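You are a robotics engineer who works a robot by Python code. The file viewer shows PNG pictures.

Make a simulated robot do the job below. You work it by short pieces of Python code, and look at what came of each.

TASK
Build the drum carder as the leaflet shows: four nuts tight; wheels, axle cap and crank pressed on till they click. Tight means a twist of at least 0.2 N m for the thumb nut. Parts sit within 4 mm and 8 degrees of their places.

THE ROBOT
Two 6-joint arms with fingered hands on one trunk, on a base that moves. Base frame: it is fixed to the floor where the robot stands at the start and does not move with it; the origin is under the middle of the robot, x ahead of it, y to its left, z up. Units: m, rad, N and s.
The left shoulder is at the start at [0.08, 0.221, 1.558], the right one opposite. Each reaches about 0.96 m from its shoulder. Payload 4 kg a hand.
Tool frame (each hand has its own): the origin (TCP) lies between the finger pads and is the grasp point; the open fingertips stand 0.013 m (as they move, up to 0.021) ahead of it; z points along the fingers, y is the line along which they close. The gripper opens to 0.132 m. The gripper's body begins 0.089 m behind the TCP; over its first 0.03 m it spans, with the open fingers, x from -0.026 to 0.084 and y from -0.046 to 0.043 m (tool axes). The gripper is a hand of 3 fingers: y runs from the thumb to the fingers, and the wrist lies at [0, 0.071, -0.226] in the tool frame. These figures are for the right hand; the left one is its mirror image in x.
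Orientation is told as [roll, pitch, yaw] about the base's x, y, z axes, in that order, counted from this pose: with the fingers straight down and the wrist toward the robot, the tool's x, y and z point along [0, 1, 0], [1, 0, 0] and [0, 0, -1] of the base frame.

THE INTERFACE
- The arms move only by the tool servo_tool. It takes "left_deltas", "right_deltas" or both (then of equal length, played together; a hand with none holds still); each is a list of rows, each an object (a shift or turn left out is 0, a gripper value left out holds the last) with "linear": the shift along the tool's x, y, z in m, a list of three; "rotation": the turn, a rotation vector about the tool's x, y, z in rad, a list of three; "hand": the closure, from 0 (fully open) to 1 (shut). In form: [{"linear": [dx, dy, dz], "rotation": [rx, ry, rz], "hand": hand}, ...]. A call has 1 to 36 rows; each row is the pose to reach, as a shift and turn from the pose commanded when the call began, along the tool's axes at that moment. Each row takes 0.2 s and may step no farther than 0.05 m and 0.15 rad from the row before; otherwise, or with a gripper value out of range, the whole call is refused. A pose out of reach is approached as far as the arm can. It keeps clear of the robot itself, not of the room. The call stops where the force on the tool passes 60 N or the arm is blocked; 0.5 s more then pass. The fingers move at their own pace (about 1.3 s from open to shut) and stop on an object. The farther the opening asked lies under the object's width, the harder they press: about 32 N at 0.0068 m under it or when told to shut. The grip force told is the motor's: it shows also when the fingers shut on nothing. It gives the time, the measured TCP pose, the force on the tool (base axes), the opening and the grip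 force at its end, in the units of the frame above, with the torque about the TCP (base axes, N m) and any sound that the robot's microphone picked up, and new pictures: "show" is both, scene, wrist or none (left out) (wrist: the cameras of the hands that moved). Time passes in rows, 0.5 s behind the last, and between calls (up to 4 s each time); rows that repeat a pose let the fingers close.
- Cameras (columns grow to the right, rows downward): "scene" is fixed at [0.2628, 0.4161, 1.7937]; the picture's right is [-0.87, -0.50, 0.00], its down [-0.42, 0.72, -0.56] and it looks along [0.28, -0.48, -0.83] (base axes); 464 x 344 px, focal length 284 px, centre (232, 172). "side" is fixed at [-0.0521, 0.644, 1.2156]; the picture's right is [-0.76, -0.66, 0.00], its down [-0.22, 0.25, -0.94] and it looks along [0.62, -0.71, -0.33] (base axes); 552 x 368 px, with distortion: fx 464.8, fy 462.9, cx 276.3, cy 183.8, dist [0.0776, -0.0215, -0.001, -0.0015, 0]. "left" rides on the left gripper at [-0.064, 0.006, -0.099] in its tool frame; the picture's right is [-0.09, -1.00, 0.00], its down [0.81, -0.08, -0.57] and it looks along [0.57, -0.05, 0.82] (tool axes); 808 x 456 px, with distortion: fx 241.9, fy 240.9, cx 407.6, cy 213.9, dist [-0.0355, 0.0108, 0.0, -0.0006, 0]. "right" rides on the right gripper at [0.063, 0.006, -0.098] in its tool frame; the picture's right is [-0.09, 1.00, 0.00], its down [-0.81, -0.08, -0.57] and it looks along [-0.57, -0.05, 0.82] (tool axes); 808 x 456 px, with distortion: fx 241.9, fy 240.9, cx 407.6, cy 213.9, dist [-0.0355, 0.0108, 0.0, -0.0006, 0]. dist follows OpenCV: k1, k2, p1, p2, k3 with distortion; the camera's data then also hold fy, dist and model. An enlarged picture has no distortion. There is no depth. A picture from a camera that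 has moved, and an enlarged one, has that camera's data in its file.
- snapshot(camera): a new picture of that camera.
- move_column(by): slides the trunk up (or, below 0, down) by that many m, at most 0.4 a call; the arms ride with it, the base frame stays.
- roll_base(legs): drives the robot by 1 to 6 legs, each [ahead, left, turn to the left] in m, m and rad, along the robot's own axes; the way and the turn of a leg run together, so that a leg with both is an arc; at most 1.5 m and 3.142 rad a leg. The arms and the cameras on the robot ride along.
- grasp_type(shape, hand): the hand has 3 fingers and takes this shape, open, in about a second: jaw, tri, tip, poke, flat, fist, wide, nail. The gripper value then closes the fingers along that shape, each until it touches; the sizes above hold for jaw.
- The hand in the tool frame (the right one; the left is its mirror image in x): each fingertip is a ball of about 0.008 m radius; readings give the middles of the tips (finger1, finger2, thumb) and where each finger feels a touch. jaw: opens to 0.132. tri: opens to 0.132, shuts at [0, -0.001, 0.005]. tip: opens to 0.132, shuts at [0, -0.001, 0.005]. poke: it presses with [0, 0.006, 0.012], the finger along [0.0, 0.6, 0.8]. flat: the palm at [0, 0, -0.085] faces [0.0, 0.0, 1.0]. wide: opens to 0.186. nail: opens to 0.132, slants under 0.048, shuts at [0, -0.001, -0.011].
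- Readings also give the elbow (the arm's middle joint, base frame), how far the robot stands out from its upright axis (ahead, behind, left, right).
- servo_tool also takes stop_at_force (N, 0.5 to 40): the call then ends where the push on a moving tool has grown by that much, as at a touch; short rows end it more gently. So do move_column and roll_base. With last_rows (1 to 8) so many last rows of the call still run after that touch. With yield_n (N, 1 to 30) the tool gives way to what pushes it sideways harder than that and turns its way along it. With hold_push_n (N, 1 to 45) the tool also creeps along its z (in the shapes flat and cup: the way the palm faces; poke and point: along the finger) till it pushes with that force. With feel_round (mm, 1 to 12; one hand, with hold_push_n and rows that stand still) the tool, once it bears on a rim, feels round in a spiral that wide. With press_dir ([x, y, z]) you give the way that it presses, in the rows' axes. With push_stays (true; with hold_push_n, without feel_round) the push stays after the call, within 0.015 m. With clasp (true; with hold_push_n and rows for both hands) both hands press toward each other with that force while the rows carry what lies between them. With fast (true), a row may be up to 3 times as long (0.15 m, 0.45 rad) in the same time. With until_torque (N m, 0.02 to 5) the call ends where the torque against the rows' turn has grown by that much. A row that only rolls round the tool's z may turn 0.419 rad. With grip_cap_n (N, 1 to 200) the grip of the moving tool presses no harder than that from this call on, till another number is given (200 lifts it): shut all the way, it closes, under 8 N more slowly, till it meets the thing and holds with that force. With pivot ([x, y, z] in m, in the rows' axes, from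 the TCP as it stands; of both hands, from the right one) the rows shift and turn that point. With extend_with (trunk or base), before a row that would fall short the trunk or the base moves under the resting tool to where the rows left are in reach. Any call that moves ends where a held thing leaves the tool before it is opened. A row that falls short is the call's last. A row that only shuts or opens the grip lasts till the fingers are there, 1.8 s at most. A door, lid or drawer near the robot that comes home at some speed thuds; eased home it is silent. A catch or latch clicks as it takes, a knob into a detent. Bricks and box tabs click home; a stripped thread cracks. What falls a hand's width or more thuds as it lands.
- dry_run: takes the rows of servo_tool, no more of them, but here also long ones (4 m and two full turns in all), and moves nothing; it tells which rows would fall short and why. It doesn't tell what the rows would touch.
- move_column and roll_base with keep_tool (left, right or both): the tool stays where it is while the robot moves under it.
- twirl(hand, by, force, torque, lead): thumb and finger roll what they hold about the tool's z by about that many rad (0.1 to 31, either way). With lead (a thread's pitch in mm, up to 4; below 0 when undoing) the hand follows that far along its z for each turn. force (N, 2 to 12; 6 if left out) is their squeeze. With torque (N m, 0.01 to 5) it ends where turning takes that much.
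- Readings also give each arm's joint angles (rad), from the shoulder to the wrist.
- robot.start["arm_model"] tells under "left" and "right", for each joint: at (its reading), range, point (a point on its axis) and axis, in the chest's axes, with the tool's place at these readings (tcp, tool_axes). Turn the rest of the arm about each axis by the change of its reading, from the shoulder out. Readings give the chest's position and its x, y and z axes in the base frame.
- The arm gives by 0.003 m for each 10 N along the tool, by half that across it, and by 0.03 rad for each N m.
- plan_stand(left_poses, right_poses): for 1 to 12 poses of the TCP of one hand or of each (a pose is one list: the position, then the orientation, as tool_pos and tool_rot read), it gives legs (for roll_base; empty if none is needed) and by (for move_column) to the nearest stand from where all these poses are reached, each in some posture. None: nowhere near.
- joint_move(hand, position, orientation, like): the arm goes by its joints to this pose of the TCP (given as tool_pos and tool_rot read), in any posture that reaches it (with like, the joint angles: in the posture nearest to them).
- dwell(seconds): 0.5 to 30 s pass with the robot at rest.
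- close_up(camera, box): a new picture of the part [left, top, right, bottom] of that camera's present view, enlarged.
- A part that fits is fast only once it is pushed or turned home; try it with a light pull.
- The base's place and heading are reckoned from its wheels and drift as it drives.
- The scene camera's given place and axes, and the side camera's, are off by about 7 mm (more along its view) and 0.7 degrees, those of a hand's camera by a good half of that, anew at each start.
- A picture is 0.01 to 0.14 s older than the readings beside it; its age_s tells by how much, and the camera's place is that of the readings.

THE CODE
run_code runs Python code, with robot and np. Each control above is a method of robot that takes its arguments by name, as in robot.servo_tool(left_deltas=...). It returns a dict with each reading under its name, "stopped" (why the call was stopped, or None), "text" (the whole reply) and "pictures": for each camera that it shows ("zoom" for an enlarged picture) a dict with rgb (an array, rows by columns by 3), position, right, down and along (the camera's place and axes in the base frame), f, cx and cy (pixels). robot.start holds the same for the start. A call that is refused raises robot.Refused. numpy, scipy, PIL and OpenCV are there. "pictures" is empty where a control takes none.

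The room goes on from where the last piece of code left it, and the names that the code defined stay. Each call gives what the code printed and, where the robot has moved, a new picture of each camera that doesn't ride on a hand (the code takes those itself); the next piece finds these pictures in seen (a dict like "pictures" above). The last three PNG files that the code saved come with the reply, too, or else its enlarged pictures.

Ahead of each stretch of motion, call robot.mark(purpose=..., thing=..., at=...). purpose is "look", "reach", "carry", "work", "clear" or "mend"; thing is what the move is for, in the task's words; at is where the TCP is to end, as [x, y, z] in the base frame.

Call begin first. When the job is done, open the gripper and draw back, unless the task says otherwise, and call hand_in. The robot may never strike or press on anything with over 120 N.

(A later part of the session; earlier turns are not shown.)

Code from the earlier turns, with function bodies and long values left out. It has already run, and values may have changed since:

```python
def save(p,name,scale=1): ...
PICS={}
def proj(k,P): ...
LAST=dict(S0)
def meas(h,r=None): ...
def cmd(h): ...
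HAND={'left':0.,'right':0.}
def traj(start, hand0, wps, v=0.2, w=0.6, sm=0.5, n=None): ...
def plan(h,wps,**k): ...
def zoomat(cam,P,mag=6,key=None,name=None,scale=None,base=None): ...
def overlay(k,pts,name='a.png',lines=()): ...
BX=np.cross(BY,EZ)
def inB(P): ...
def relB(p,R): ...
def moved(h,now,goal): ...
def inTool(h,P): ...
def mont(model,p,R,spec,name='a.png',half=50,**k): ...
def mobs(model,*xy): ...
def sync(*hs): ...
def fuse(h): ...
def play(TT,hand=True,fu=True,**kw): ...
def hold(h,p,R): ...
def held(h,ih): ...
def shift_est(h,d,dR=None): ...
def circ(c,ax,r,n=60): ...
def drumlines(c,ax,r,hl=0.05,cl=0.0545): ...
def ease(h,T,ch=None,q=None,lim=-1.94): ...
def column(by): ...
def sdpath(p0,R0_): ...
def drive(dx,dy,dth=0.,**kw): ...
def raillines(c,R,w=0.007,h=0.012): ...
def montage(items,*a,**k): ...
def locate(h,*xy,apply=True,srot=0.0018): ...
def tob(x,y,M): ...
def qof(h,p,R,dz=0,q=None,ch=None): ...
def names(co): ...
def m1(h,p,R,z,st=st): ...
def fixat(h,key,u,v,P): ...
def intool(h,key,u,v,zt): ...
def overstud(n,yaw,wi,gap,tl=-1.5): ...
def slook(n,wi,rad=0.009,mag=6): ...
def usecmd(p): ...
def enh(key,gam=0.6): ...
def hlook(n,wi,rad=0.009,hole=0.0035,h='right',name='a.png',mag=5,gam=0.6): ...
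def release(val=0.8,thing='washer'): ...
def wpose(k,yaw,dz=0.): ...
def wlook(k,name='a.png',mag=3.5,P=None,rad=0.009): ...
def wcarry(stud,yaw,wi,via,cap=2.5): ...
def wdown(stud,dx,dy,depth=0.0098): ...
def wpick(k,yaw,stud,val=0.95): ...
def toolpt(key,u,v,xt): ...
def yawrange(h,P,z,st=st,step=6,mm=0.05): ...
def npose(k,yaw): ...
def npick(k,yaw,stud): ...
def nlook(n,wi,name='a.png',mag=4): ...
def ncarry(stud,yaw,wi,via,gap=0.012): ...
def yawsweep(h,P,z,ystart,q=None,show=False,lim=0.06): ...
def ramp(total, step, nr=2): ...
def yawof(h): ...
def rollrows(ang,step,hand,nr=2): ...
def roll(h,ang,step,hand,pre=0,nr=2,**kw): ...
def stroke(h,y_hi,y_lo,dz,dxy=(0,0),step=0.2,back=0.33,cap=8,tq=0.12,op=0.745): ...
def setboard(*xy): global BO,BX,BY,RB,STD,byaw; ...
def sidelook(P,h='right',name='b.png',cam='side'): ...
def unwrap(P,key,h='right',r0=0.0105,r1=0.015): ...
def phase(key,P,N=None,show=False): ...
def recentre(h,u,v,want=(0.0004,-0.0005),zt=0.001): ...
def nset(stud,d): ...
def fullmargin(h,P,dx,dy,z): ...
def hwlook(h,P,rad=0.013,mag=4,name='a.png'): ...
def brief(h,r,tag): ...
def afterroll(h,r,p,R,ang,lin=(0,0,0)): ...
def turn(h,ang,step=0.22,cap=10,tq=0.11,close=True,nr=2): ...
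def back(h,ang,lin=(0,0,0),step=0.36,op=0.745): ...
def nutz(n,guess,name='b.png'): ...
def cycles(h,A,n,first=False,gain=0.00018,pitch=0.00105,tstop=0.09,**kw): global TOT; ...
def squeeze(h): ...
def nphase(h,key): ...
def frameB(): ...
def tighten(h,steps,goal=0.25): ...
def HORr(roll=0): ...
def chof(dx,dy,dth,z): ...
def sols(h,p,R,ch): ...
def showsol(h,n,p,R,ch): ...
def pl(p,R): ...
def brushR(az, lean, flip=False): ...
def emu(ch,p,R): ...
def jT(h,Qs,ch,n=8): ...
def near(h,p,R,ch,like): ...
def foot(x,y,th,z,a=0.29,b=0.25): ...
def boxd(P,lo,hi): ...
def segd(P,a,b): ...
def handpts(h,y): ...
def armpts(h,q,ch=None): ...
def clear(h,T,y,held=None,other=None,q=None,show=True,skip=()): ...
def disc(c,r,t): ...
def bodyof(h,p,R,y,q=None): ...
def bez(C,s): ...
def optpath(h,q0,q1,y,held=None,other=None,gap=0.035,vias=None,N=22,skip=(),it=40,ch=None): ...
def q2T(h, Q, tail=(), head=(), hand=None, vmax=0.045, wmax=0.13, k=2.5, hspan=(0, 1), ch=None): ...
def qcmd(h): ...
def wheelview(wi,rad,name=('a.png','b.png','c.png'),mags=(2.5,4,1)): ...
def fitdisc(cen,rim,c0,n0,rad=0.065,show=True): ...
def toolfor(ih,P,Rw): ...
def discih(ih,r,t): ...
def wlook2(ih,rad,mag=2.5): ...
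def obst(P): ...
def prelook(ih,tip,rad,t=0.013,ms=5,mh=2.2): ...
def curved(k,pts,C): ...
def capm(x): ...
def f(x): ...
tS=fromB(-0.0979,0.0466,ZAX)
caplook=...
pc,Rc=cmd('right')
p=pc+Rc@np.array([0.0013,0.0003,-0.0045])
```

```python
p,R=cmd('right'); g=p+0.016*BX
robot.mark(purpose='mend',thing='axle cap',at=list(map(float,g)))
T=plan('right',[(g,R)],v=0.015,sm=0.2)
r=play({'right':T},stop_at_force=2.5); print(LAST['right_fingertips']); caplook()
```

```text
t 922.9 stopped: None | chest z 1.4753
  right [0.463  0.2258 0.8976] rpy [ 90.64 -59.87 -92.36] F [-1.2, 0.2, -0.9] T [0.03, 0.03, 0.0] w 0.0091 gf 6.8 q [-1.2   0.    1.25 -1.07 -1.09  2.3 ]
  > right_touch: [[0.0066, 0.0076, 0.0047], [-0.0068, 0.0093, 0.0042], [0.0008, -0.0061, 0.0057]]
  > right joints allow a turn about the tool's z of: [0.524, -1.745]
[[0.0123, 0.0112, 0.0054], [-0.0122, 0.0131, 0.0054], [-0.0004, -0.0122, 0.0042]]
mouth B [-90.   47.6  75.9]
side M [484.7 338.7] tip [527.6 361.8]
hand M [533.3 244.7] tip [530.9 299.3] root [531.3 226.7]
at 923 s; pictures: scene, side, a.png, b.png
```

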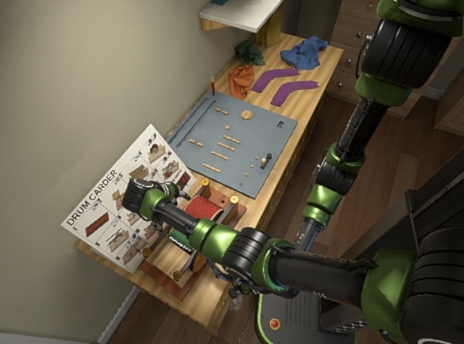

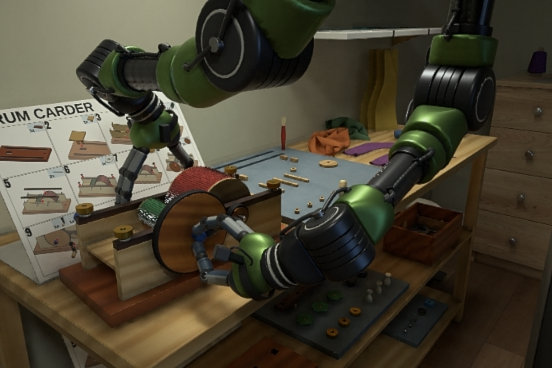

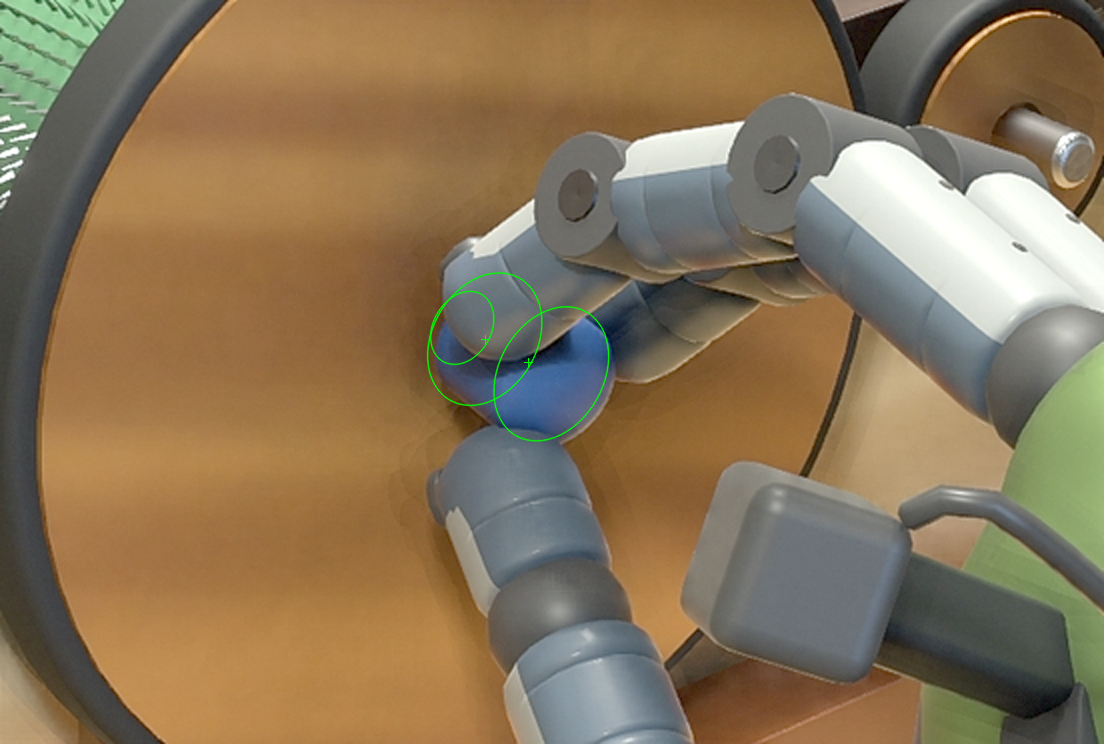

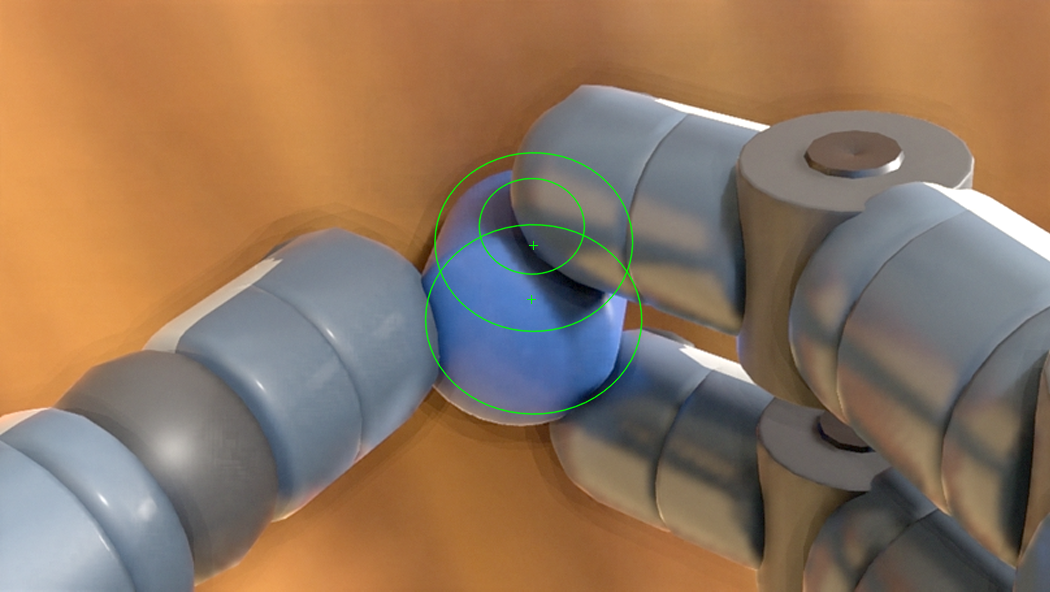

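```python
def press_steps(n,step,fmax,h='right',d=None):
    d=BX if d is None else d
    for i in range(n):
        p,R=cmd(h); r=play({h:[(p+step*d,R,HAND[h])]},fu=False); F=np.array(LAST[h+'_force'])
        print('   step',i,'TCP B',(inB(meas(h)[0])*1000).round(1),'push',round(-F@d,1),LAST[h+'_fingertips'])
        if 'heard' in r['text'] or -F@d>fmax: break
    return r
p,R=cmd('right')
robot.mark(purpose='work',thing='axle cap',at=list(map(float,p+0.009*BX)))
r=press_steps(4,0.003,6); caplook()
```

```text
t 923.6 stopped: None | chest z 1.4754
  right [0.4647 0.2247 0.8972] rpy [ 90.76 -59.93 -92.42] F [-2.3, -0.8, 0.1] T [0.0, 0.02, -0.01] w 0.0091 gf 7.0 q [-1.19  0.    1.24 -1.07 -1.08  2.3 ]
  > right_touch: [[0.007, 0.0078, 0.0057], [-0.0074, 0.0092, 0.0051], [-0.0002, -0.0065, 0.0048]]
  > right joints allow a turn about the tool's z of: [0.524, -1.745]
   step 0 TCP B [-105.3   48.8   72.9] push 2.2 [[0.0123, 0.0112, 0.0054], [-0.0122, 0.0131, 0.0054], [-0.0004, -0.0122, 0.0042]]
t 924.3 stopped: None | chest z 1.4753
  right [0.468  0.2247 0.8969] rpy [ 90.76 -59.82 -92.31] F [-1.4, 1.3, -0.1] T [0.0, 0.02, -0.01] w 0.0081 gf 6.4 q [-1.18  0.    1.25 -1.07 -1.07  2.29]
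  > right_touch: [[0.0077, 0.0072, 0.0059], [-0.0068, 0.01, 0.0082], [0.0003, -0.0047, 0.0036]]
  > right joints allow a turn about the tool's z of: [0.524, -1.745]
   step 1 TCP B [-102.    49.    72.6] push 1.5 [[0.0123, 0.0094, 0.0035], [-0.0125, 0.0116, 0.0053], [0.0003, -0.0092, 0.0034]]
t 925.0 stopped: None | chest z 1.4753
  right [0.4715 0.2251 0.8976] rpy [ 90.76 -59.82 -92.31] F [-3.2, -0.2, -0.3] T [0.01, 0.02, -0.02] w 0.0086 gf 7.5 q [-1.17  0.    1.25 -1.07 -1.06  2.28]
  > right_touch: [[0.0066, 0.0083, 0.0041], [-0.0072, 0.0097, 0.0077], [0.0008, -0.0047, 0.003]]
  > right joints allow a turn about the tool's z of: [0.524, -1.745]
   step 2 TCP B [-98.5  49.6  73.3] push 3.2 [[0.0114, 0.0095, 0.0034], [-0.0125, 0.0116, 0.0053], [0.0003, -0.0092, 0.0034]]
t 925.8 stopped: None | chest z 1.4754
  right [0.4748 0.2243 0.8956] rpy [ 90.99 -59.93 -92.59] F [-3.0, -1.6, -0.3] T [-0.01, -0.05, -0.04] w 0.0084 gf 7.4 q [-1.17  0.    1.24 -1.08 -1.06  2.28]
  > right_touch: [[0.0066, 0.0069, 0.0114], [-0.0061, 0.0093, 0.0119], [-0.0001, -0.0044, 0.0022]]
  > right joints allow a turn about the tool's z of: [0.524, -1.745]
   step 3 TCP B [-95.2  49.1  71.3] push 2.9 [[0.0117, 0.0091, 0.0042], [-0.0119, 0.0119, 0.0036], [0.0001, -0.008, 0.002]]
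mouth B [-78.   47.6  75.9]
side M [431.  310.6] tip [527.6 361.8]
hand M [517.1 192.2] tip [514.3 317.6] root [514.8 233.4]
at 926 s; pictures: scene, side, a.png, b.png
```

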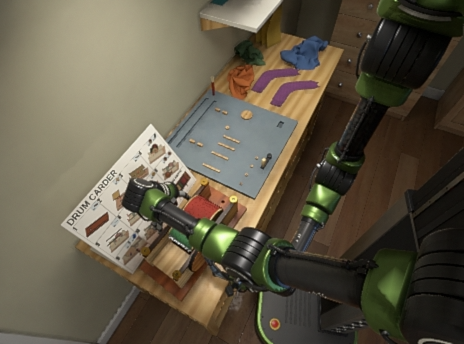

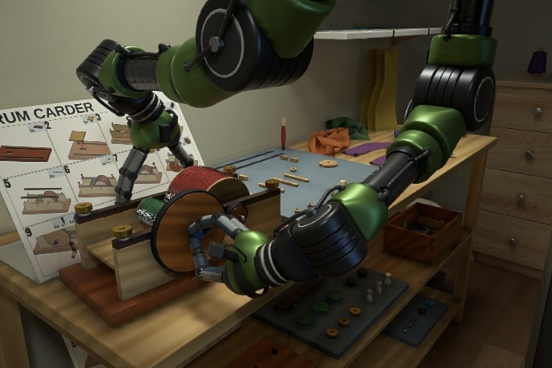

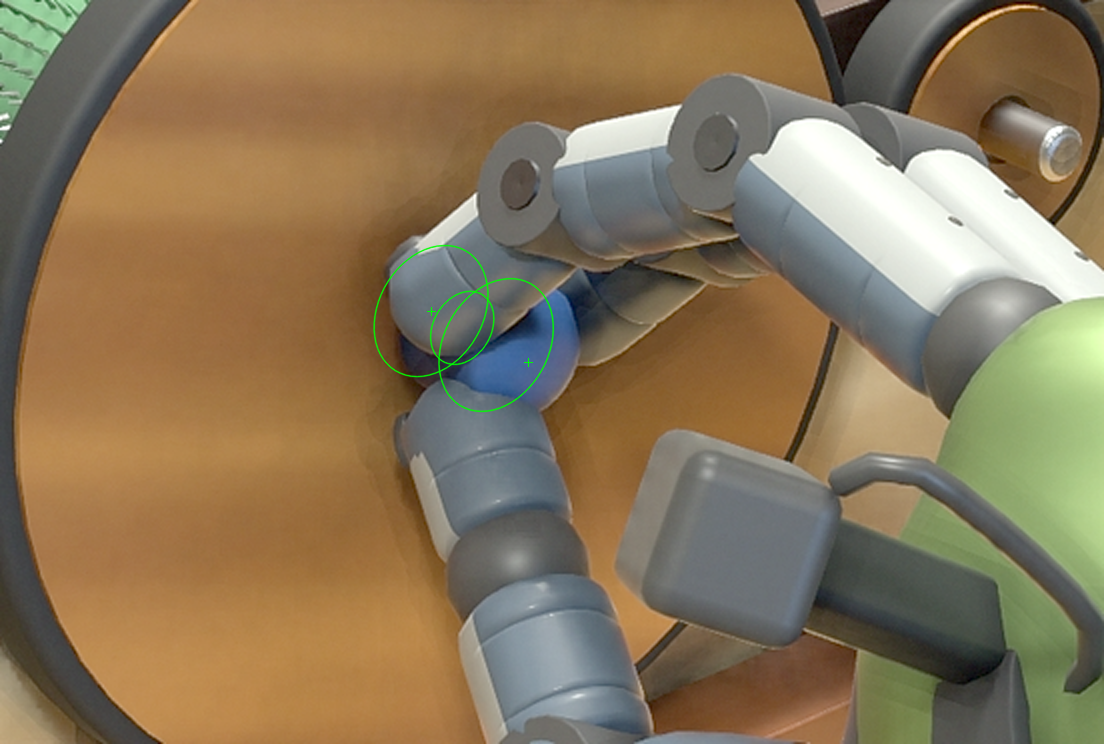

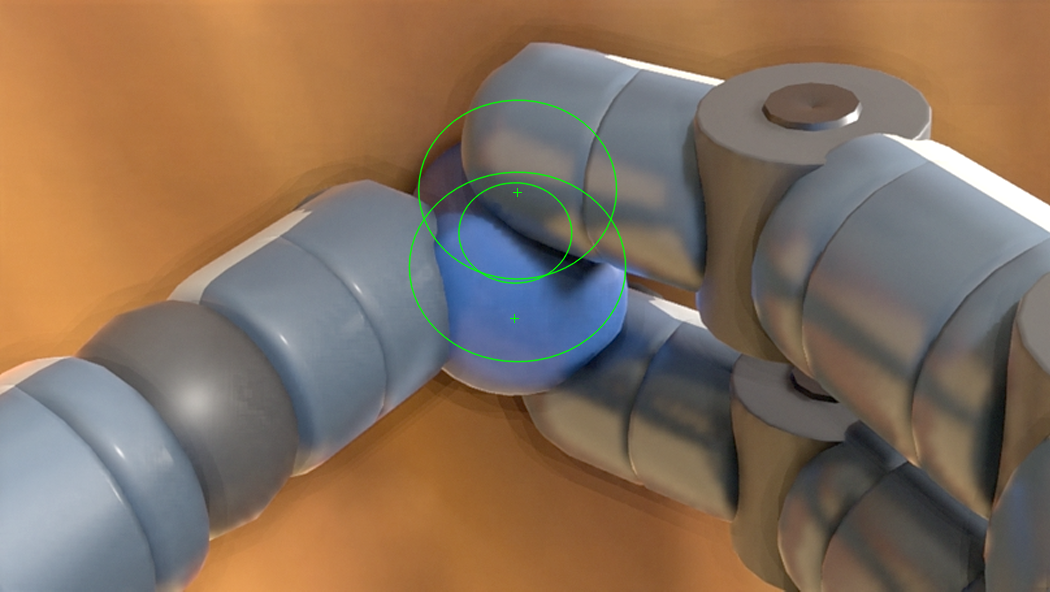

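```python
p,R=cmd('right'); g=p-0.026*BX
robot.mark(purpose='work',thing='axle cap',at=list(map(float,g)))
T=[(p,R,0.86),(p-0.001*BX,R,0.78),(p-0.003*BX,R,0.76)]+traj((p-0.003*BX,R),0.76,[(g,R,0.76)],v=0.05,sm=0.3)
r=play({'right':T}); print(LAST['right_fingertips'])
z=zoomat('side',tS-0.005*BX,mag=6,key='sw',scale=2); enh('sw',0.6); overlay('sw',{' ':tS},'a.png')
z=zoomat('right',tS,mag=6,key='hw',scale=1.3); usecmd(z); enh('hw',0.7); overlay('hw',{' ':tS},'b.png'); print(proj('hw',tS))
```

```text
t 928.3 stopped: None | chest z 1.4753
  right [0.4492 0.227  0.8975] rpy [ 90.7  -59.82 -92.31] F [-0.2, 0.2, 0.7] T [0.01, 0.0, 0.01] w 0.0315 gf 0.0 q [-1.24  0.    1.25 -1.07 -1.12  2.32]
  > right joints allow a turn about the tool's z of: [0.524, -1.745]
[[0.0122, 0.0219, 0.0046], [-0.0124, 0.0236, 0.0056], [0.0005, -0.0249, 0.0042]]
[538.0276 291.3732]
at 928 s; pictures: scene, side, a.png, b.png
```

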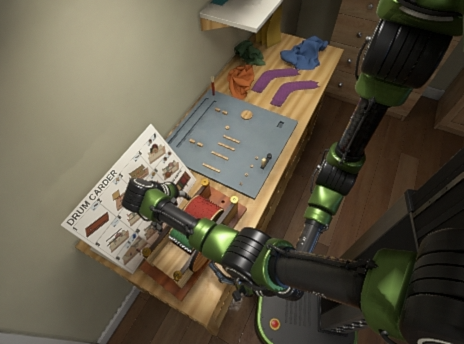

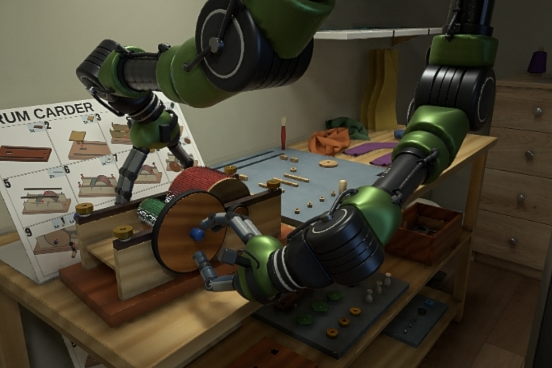

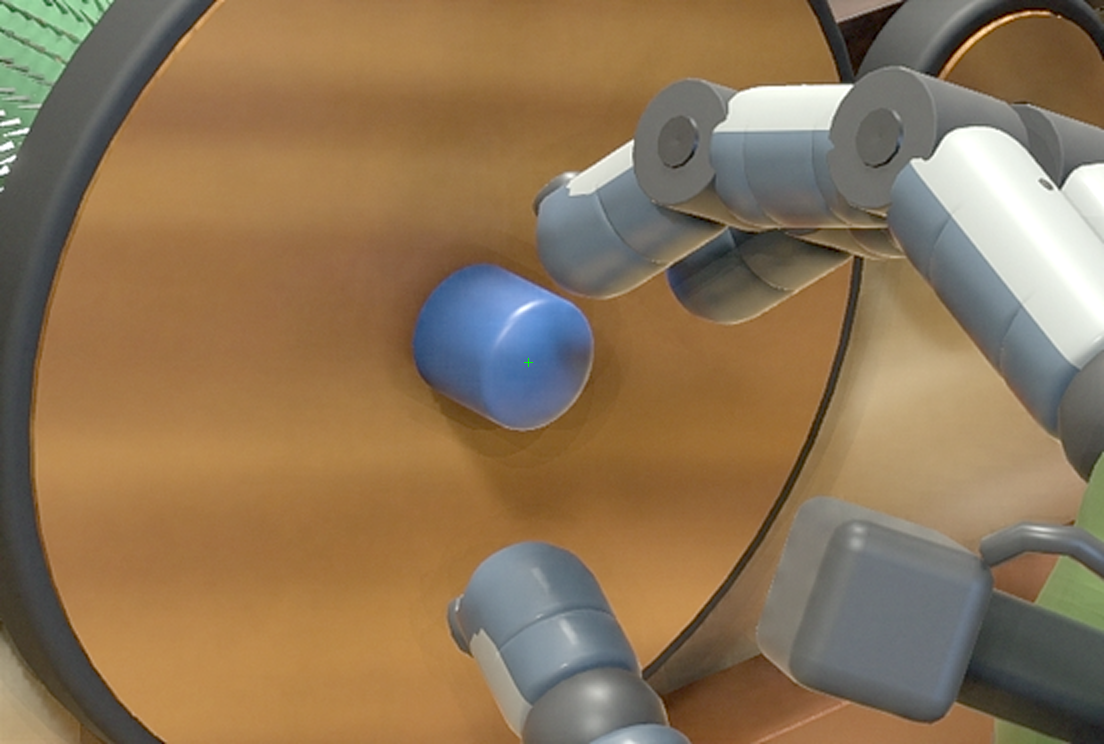

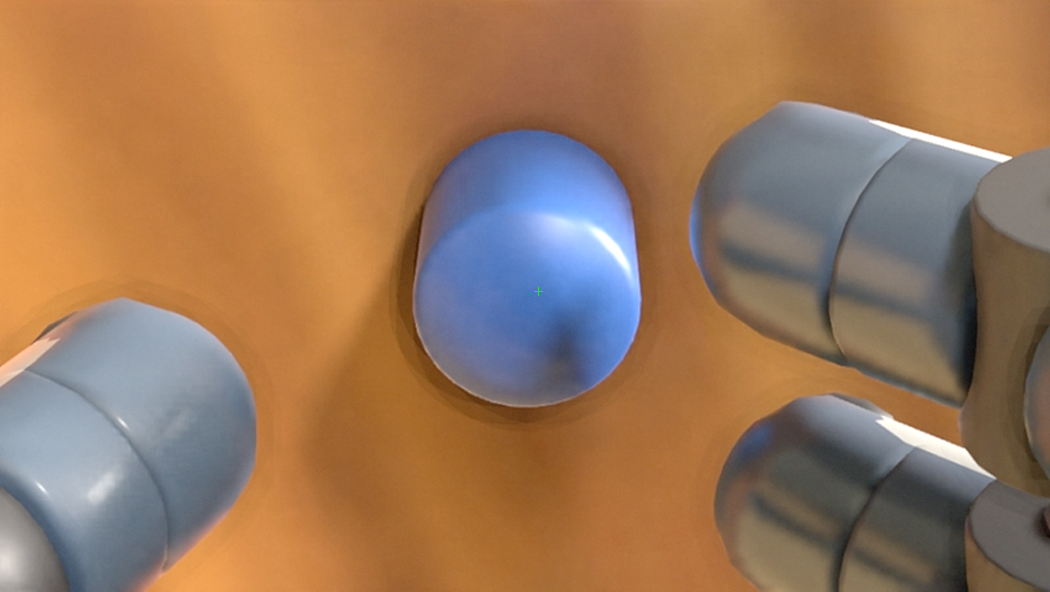

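```python
p,R=cmd('right'); print('tS in tool',R.T@(tS-p))
c=R.T@(tS-p)+np.array([0,-0.0009,0])
p1=p+R@np.array([c[0],c[1]+0.0095,0]); p1+= BX*((p-p1)@BX)
g=p1+0.017*BX
robot.mark(purpose='work',thing='axle cap',at=list(map(float,g)))
T=plan('right',[(p1,R,1.0)],v=0.04,sm=0.3); T+=[T[-1]]
r=play({'right':T},grip_cap_n=25); print(LAST['right_fingertips'])
z=zoomat('side',tS-0.005*BX,mag=6,key='sw',scale=2); enh('sw',0.6); overlay('sw',{' ':tS},'a.png')
z=zoomat('right',tS,mag=6,key='hw',scale=1.3); usecmd(z); enh('hw',0.7); overlay('hw',{' ':tS},'b.png'); print(proj('hw',tS))
```

```text
tS in tool [-0.0019  0.0032  0.0228]
t 929.8 stopped: None | chest z 1.4753
  right [0.4486 0.2184 0.9075] rpy [ 90.7  -59.82 -92.31] F [0.5, -0.7, -0.4] T [-0.01, 0.01, 0.01] w 0.0011 gf 0.0 q [-1.24 -0.03  1.31 -1.05 -1.13  2.28]
  > right joints allow a turn about the tool's z of: [0.524, -1.92]
[[0.0123, 0.0088, 0.0053], [-0.0116, 0.0074, 0.0056], [0.0004, -0.0096, 0.0041]]
[549.6808 313.2318]
at 930 s; pictures: scene, side, a.png, b.png
```

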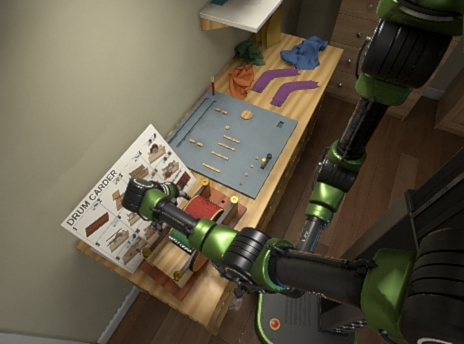

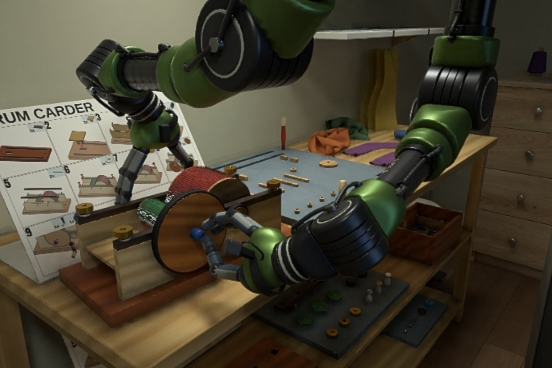

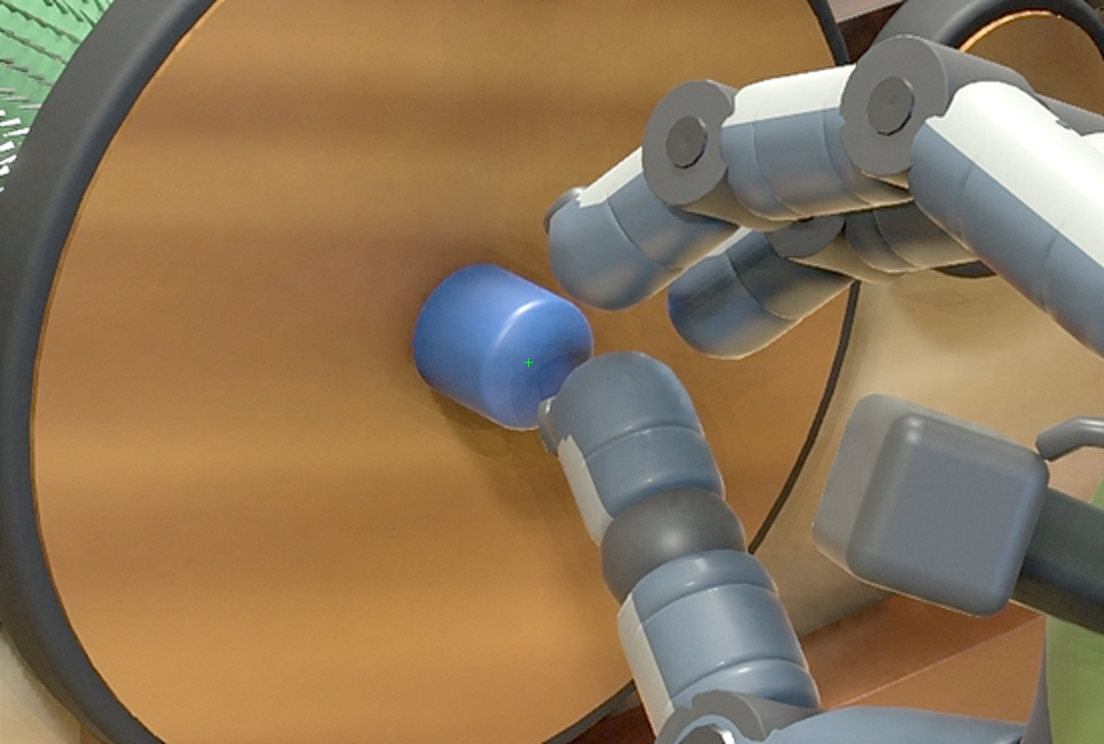

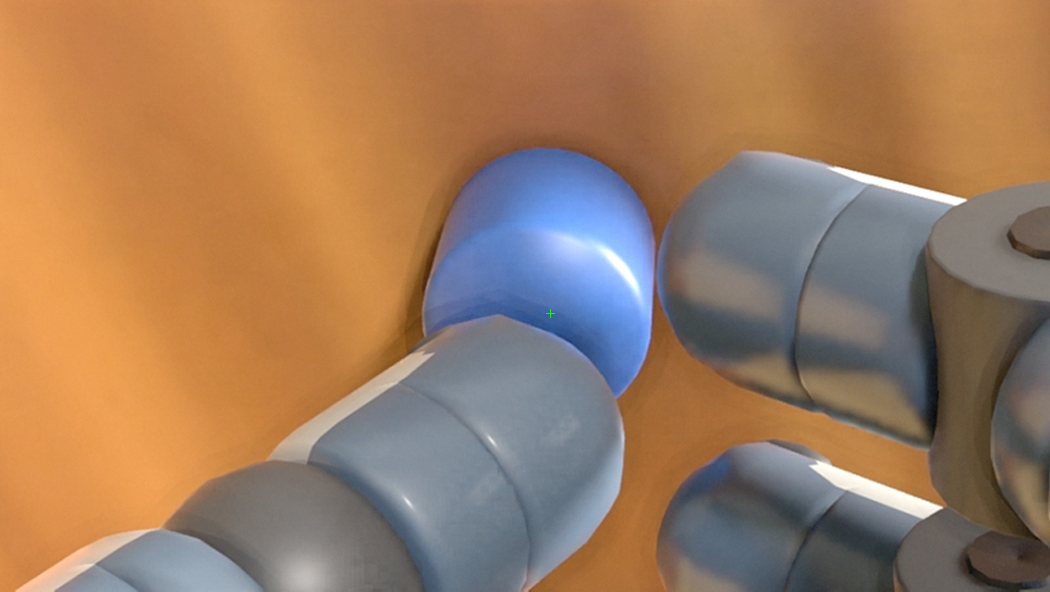

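```python
p,R=cmd('right'); g=p+0.022*BX
T=plan('right',[(p+0.007*BX,R,None,0.02),(g,R,None,0.009)],sm=0.2)
r=play({'right':T},stop_at_force=4.5); print(LAST['right_fingertips'],inB(meas('right')[0])*1000)
def caplook2():
    z=zoomat('side',tS-0.005*BX,mag=6,key='sw',scale=2); enh('sw',0.6); overlay('sw',{' ':tS},'a.png')
    z=zoomat('right',tS,mag=6,key='hw',scale=1.3); usecmd(z); enh('hw',0.7); overlay('hw',{' ':tS},'b.png')
caplook2()
```

```text
t 932.1 stopped: stopped in row 9 (right hand): the force on the tool changed by as much as was asked; the commanded pose now lies on the row's line, as far along as the tool got | chest z 1.4753
  right [0.4611 0.2175 0.9063] rpy [ 90.81 -59.82 -92.48] F [-2.8, 0.0, 1.0] T [0.01, -0.02, -0.02] w 0.0 gf 5.1 q [-1.2  -0.03  1.31 -1.06 -1.1   2.27]
  > right joints allow a turn about the tool's z of: [0.524, -1.92]
  > stopped in row 9 (right hand): the force on the tool changed by as much as was asked; the commanded pose now lies on the row's line, as far along as the tool got
  (on line) [0.4611 0.2176 0.9067]
[[0.0125, -0.0002, 0.0019], [-0.0124, -0.0044, 0.002], [0.0003, 0.0035, -0.0015]] [-108.4347   41.3727   82.0358]
at 932 s; pictures: scene, side, a.png, b.png
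```

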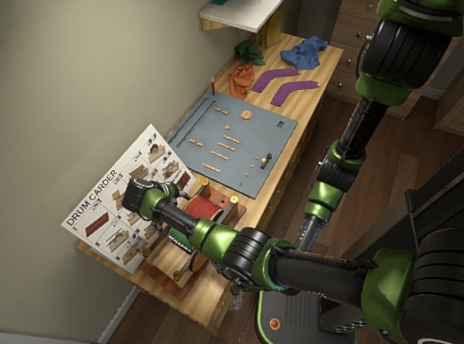

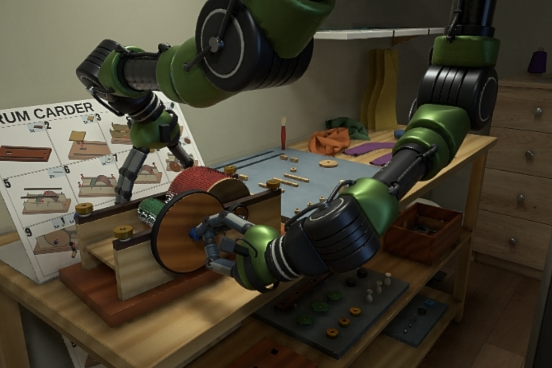

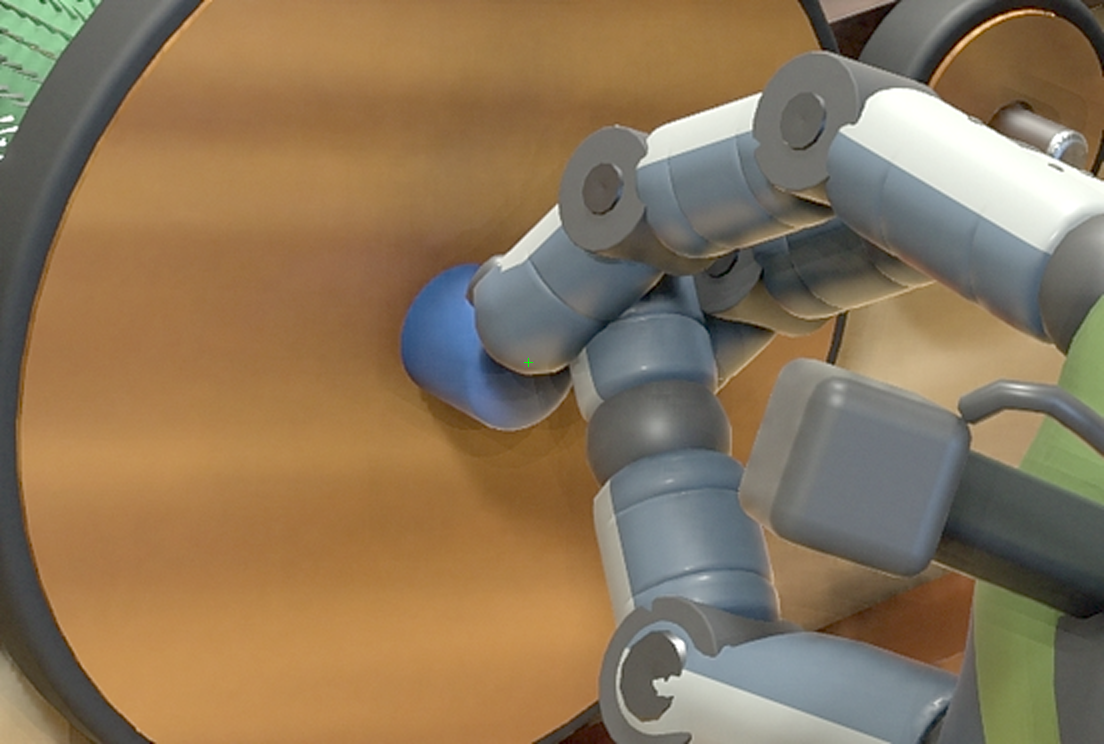

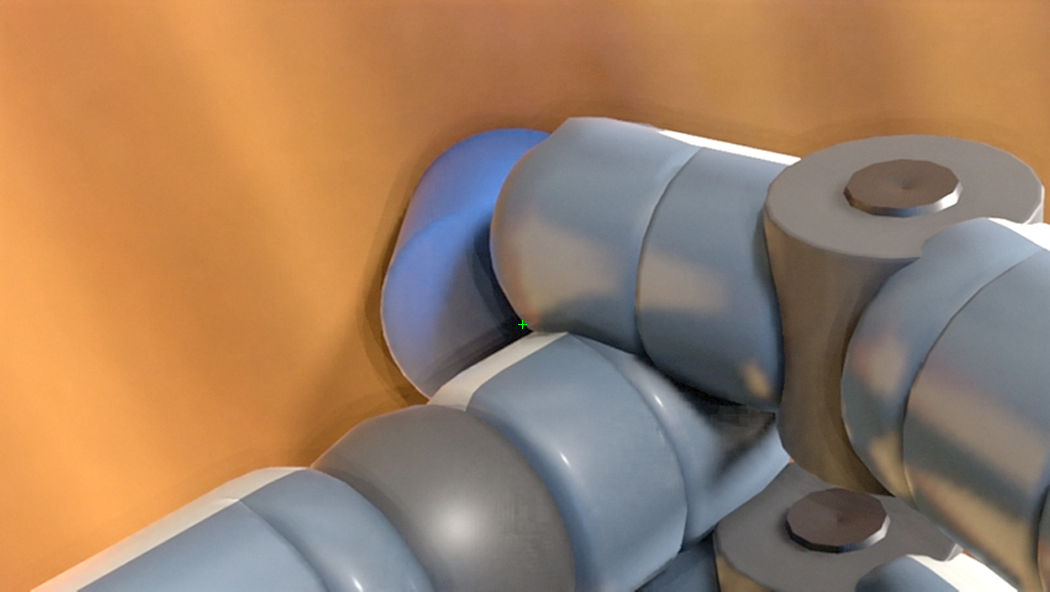

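```python
p,R=cmd('right'); dy=R@np.array([0,-0.0085,0]); dy-=BX*(dy@BX)
robot.mark(purpose='work',thing='axle cap',at=list(map(float,p+dy+0.006*BX)))
T=plan('right',[(p-0.005*BX+0.2*dy,R,None,0.025),(p-0.005*BX+dy,R,None,0.025),(p-0.001*BX+dy,R,None,0.02)],sm=0.2)
r=play({'right':T},fu=False); print(LAST['right_fingertips'])
r=press_steps(5,0.002,6.5); caplook2()
```

```text
t 933.9 stopped: None | chest z 1.4757
  right [0.4612 0.2237 0.8989] rpy [ 90.93 -59.93 -92.42] F [-4.7, 2.0, 1.1] T [0.01, -0.01, -0.01] w 0.0 gf 10.6 q [-1.21 -0.01  1.26 -1.07 -1.09  2.29]
  > right joints allow a turn about the tool's z of: [0.524, -1.745]
[[0.0122, 0.0009, 0.0038], [-0.0115, -0.0038, 0.0018], [-0.0001, 0.0035, -0.0003]]
t 934.8 stopped: None | chest z 1.4757
  right [0.4595 0.224  0.8983] rpy [ 90.76 -59.87 -92.42] F [-7.6, 1.2, 2.6] T [-0.02, -0.09, 0.05] w 0.0 gf 16.9 q [-1.2  -0.    1.26 -1.07 -1.09  2.29]
  > right joints allow a turn about the tool's z of: [0.524, -1.745]
   step 0 TCP B [-110.5   47.8   74. ] push 7.7 [[0.0121, 0.0014, 0.0041], [-0.0119, -0.0013, 0.0049], [0.0, 0.0009, 0.0017]]
at 935 s; pictures: scene, side, a.png, b.png
```

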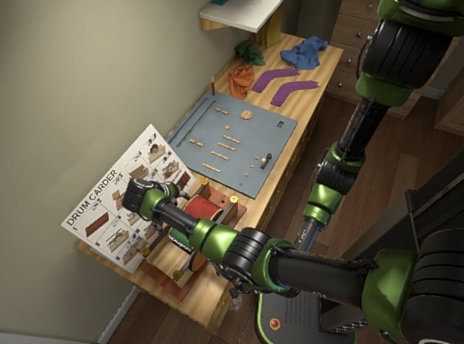

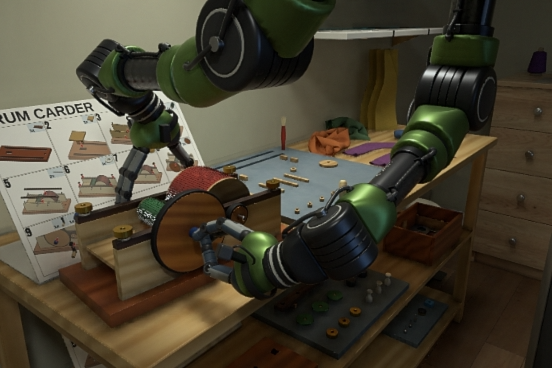

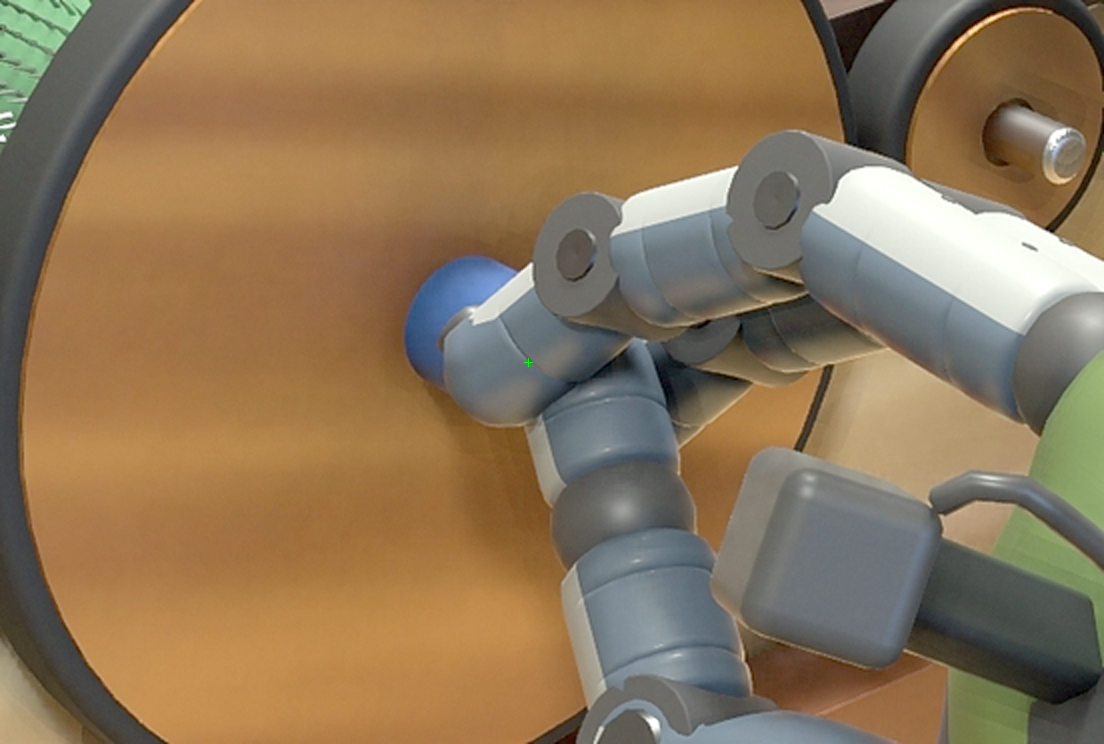

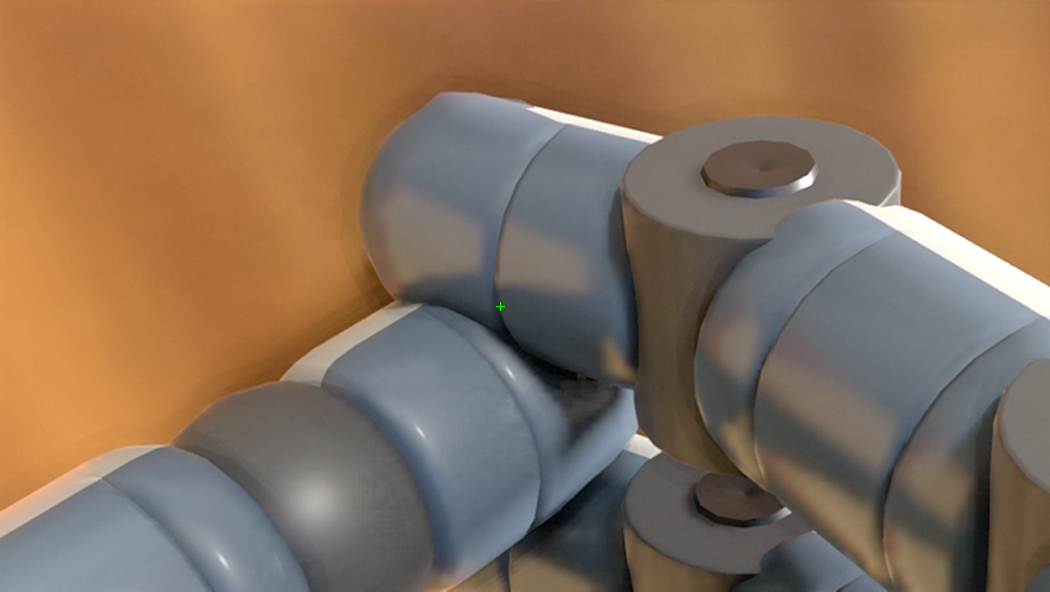

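```python
print([k for k in LAST]); print({k:v for k,v in LAST.items() if 'hear' in k or 'sound' in k})
print(r['text'])
import gc
seen_txt=set()
for o in gc.get_objects():
    if isinstance(o,dict) and isinstance(o.get('text'),str) and 'heard' in o['text'] and o['text'] not in seen_txt:
        seen_txt.add(o['text']); print('----',o.get('time_s'),[l for l in o['text'].split('\n') if 'heard' in l or 'stopped' in l])
```

```text
['stopped', 'text', 'time_s', 'left_tool_pos', 'left_tool_rot', 'left_force', 'left_torque', 'left_grip_width', 'left_gripper_force', 'left_shape', 'left_fingertips', 'left_joint angles', 'left_elbow', 'right_tool_pos', 'right_tool_rot', 'right_force', 'right_torque', 'right_grip_width', 'right_gripper_force', 'right_shape', 'right_fingertips', 'right_joint angles', 'right_elbow', 'trunk travel left (down, up)', 'robot x, y, heading', 'stands out', 'chest position', 'chest axes', 'pictures', 'arm_model', "left joints allow a turn about the tool's z of", "right joints allow a turn about the tool's z of", 'left_mean force', 'left_touch', 'right_mean force', 'stopped in row 9 (left hand)', 'right_touch', 'stopped in row 6 (right hand)', 'stopped in row 7 (right hand)', 'stopped in row 12 (right hand)', 'stopped in row 5 (right hand)', 'fingers rolled', 'strokes', 'stopped in row 9 (right hand)', 'stopped in row 8 (right hand)', 'stopped in row 7 (left hand)', 'stopped in row 15 (left hand)', 'stopped in row 4 (left hand)', 'stopped in row 20 (right hand)', 'heard', 'stopped in row 10 (right hand)']
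{'heard': 'pop'}
time_s: 934.8
left_tool_pos: [0.6496, 0.1632, 0.9113]
left_tool_rot: [-0.003, -0.003, 1.43]
left_force: [0.6, 0.0, -0.7]
left_torque: [0.02, -0.01, -0.08]
left_grip_width: 0.131
left_gripper_force: 0.0
left_shape: jaw
left_fingertips: [[-0.0114, 0.0736, 0.0045], [0.0122, 0.0745, 0.0052], [0.0002, -0.0747, 0.0046]]
left_joint angles: [-0.407, 0.623, 0.0, 0.897, 0.691, -1.592, 1.461]
left_elbow: [0.3184, 0.2476, 1.1927]
right_tool_pos: [0.4552, 0.2252, 0.8983]
right_tool_rot: [1.584, -1.045, -1.609]
right_force: [-7.6, 1.2, 2.6]
right_torque: [-0.02, -0.09, 0.05]
right_grip_width: 0.0
right_gripper_force: 16.9
right_shape: jaw
right_fingertips: [[0.0121, 0.0014, 0.0041], [-0.0119, -0.0013, 0.0049], [0.0, 0.0009, 0.0017]]
right_joint angles: [-1.203, -0.005, 0.0, 1.258, -1.07, -1.089, 2.293]
right_elbow: [0.2272, -0.1197, 1.101]
right joints allow a turn about the tool's z of: [0.524, -1.745]
trunk travel left (down, up): [-0.729, 0.111]
robot x, y, heading: [0.0703, 0.02, 0.368]
stands out: [0.681, 0.29, 0.315, 0.313]
chest position: [0.0749, 0.0238, 1.4757]
chest axes: [[0.9341, 0.357, -0.0012], [-0.357, 0.9341, -0.0003], [0.0011, 0.0007, 1.0]]
at 935 s; pictures: none, as the robot has not moved
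```

```python
r=press_steps(2,0.0015,10.5); caplook2(); print(LAST['left_force'])
```

```text
t 935.8 stopped: None | chest z 1.4757
  right [0.4618 0.2222 0.8982] rpy [ 90.64 -59.87 -92.31] F [-2.6, 1.4, -0.9] T [0.0, 0.0, 0.0] w 0.0 gf 25.0 q [-1.2  -0.01  1.26 -1.07 -1.09  2.29]
  > right joints allow a turn about the tool's z of: [0.524, -1.745]
   step 0 TCP B [-108.    46.1   73.9] push 2.7 [[0.0113, -0.0037, 0.0012], [-0.0116, -0.005, 0.0012], [-0.0001, 0.0046, -0.0024]]
t 936.7 stopped: None | chest z 1.4756
  right [0.4626 0.2227 0.8979] rpy [ 90.76 -59.87 -92.42] F [-11.1, 2.7, -0.4] T [-0.02, 0.13, -0.03] w 0.0 gf 25.3 q [-1.2  -0.01  1.26 -1.07 -1.09  2.29]
  > right joints allow a turn about the tool's z of: [0.524, -1.745]
   step 1 TCP B [-107.3   46.7   73.6] push 11.3 [[0.0121, 0.0008, 0.0038], [-0.0122, 0.0008, 0.0038], [0.0, -0.0001, 0.0026]]
[2.7, 0.0, 0.7]
at 937 s; pictures: scene, side, a.png, b.png
```

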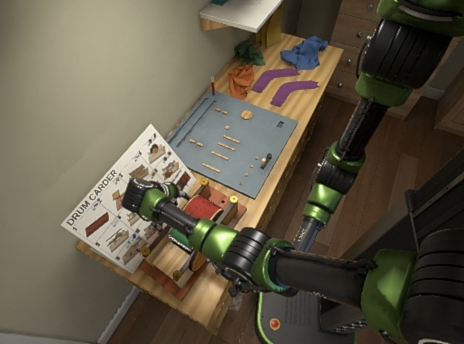

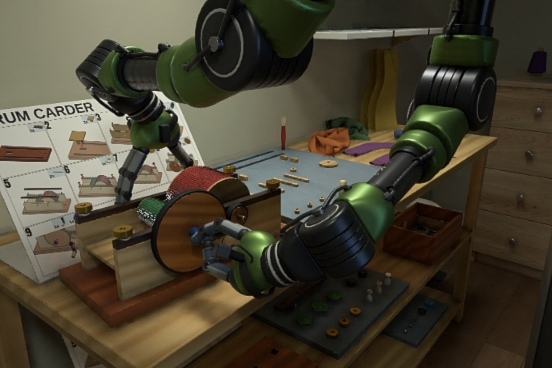

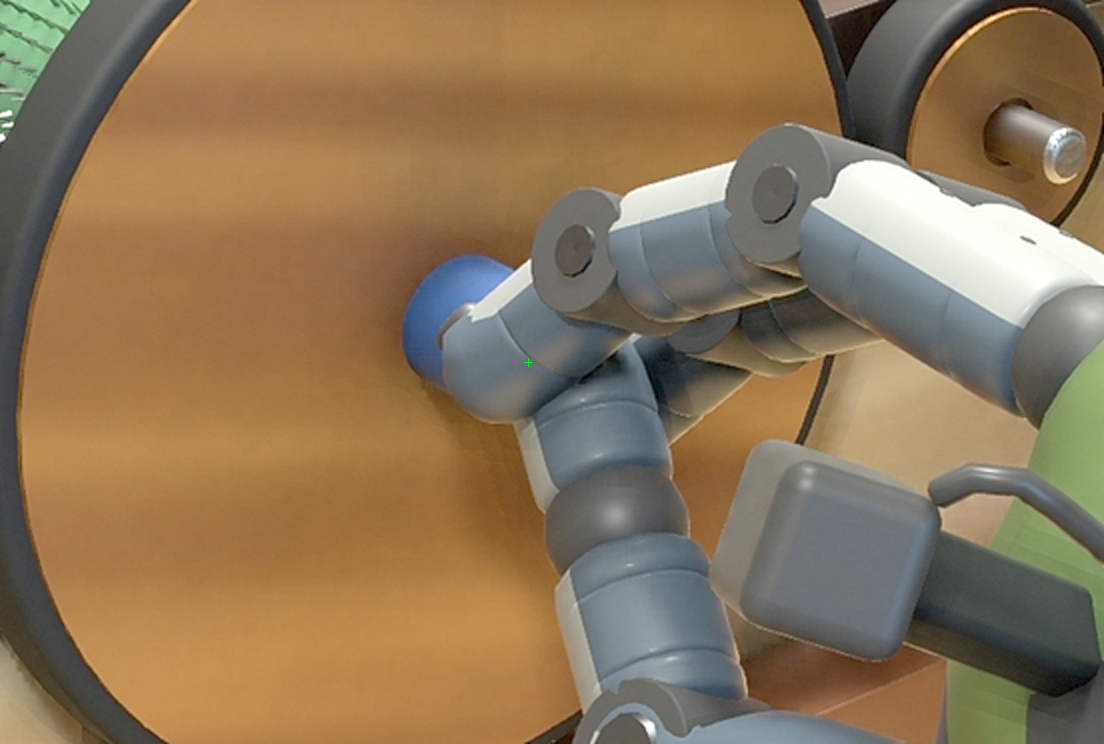

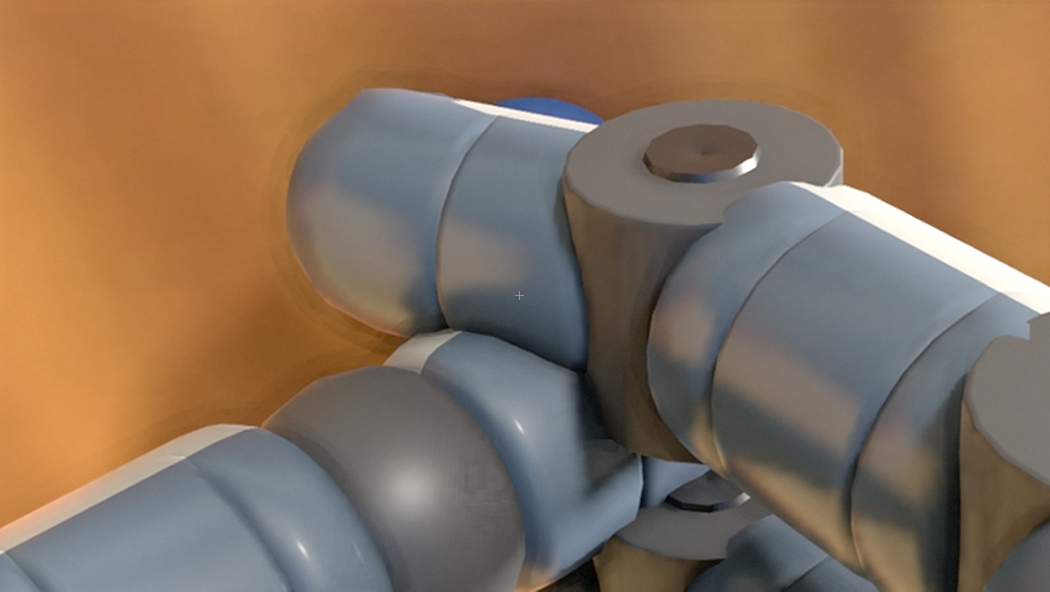

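```python
p,R=cmd('right'); c=R.T@(tS-p); print(c)
lat=R@np.array([c[0],c[1]-0.0009-0.0033,0]); lat-=BX*(lat@BX)
g=p-0.008*BX+lat
robot.mark(purpose='work',thing='axle cap',at=list(map(float,g)))
T=[(p-0.005*BX,R,1.0),(p-0.010*BX,R,0.9),(p-0.011*BX+0.5*lat,R,0.8),(p-0.010*BX+lat,R,0.78),(g,R,0.78)]
r=play({'right':T},grip_cap_n=7); print(LAST['right_fingertips'],inB(meas('right')[0])*1000,LAST['left_force']); caplook2()
```

```text
[ 0.0005 -0.0004  0.0066]
t 938.6 stopped: None | chest z 1.4759
  right [0.4581 0.2251 0.8949] rpy [ 90.64 -59.87 -92.42] F [1.5, 0.3, 0.3] T [-0.02, 0.02, 0.05] w 0.0293 gf 0.0 q [-1.21  0.    1.24 -1.07 -1.09  2.31]
  > right joints allow a turn about the tool's z of: [0.524, -1.745]
[[0.0118, 0.0234, 0.0044], [-0.0115, 0.0224, 0.0048], [-0.0001, -0.0231, 0.0039]] [-111.9211   48.7623   70.6358] [-0.8, 0.9, 0.3]
at 939 s; pictures: scene, side, a.png, b.png
```

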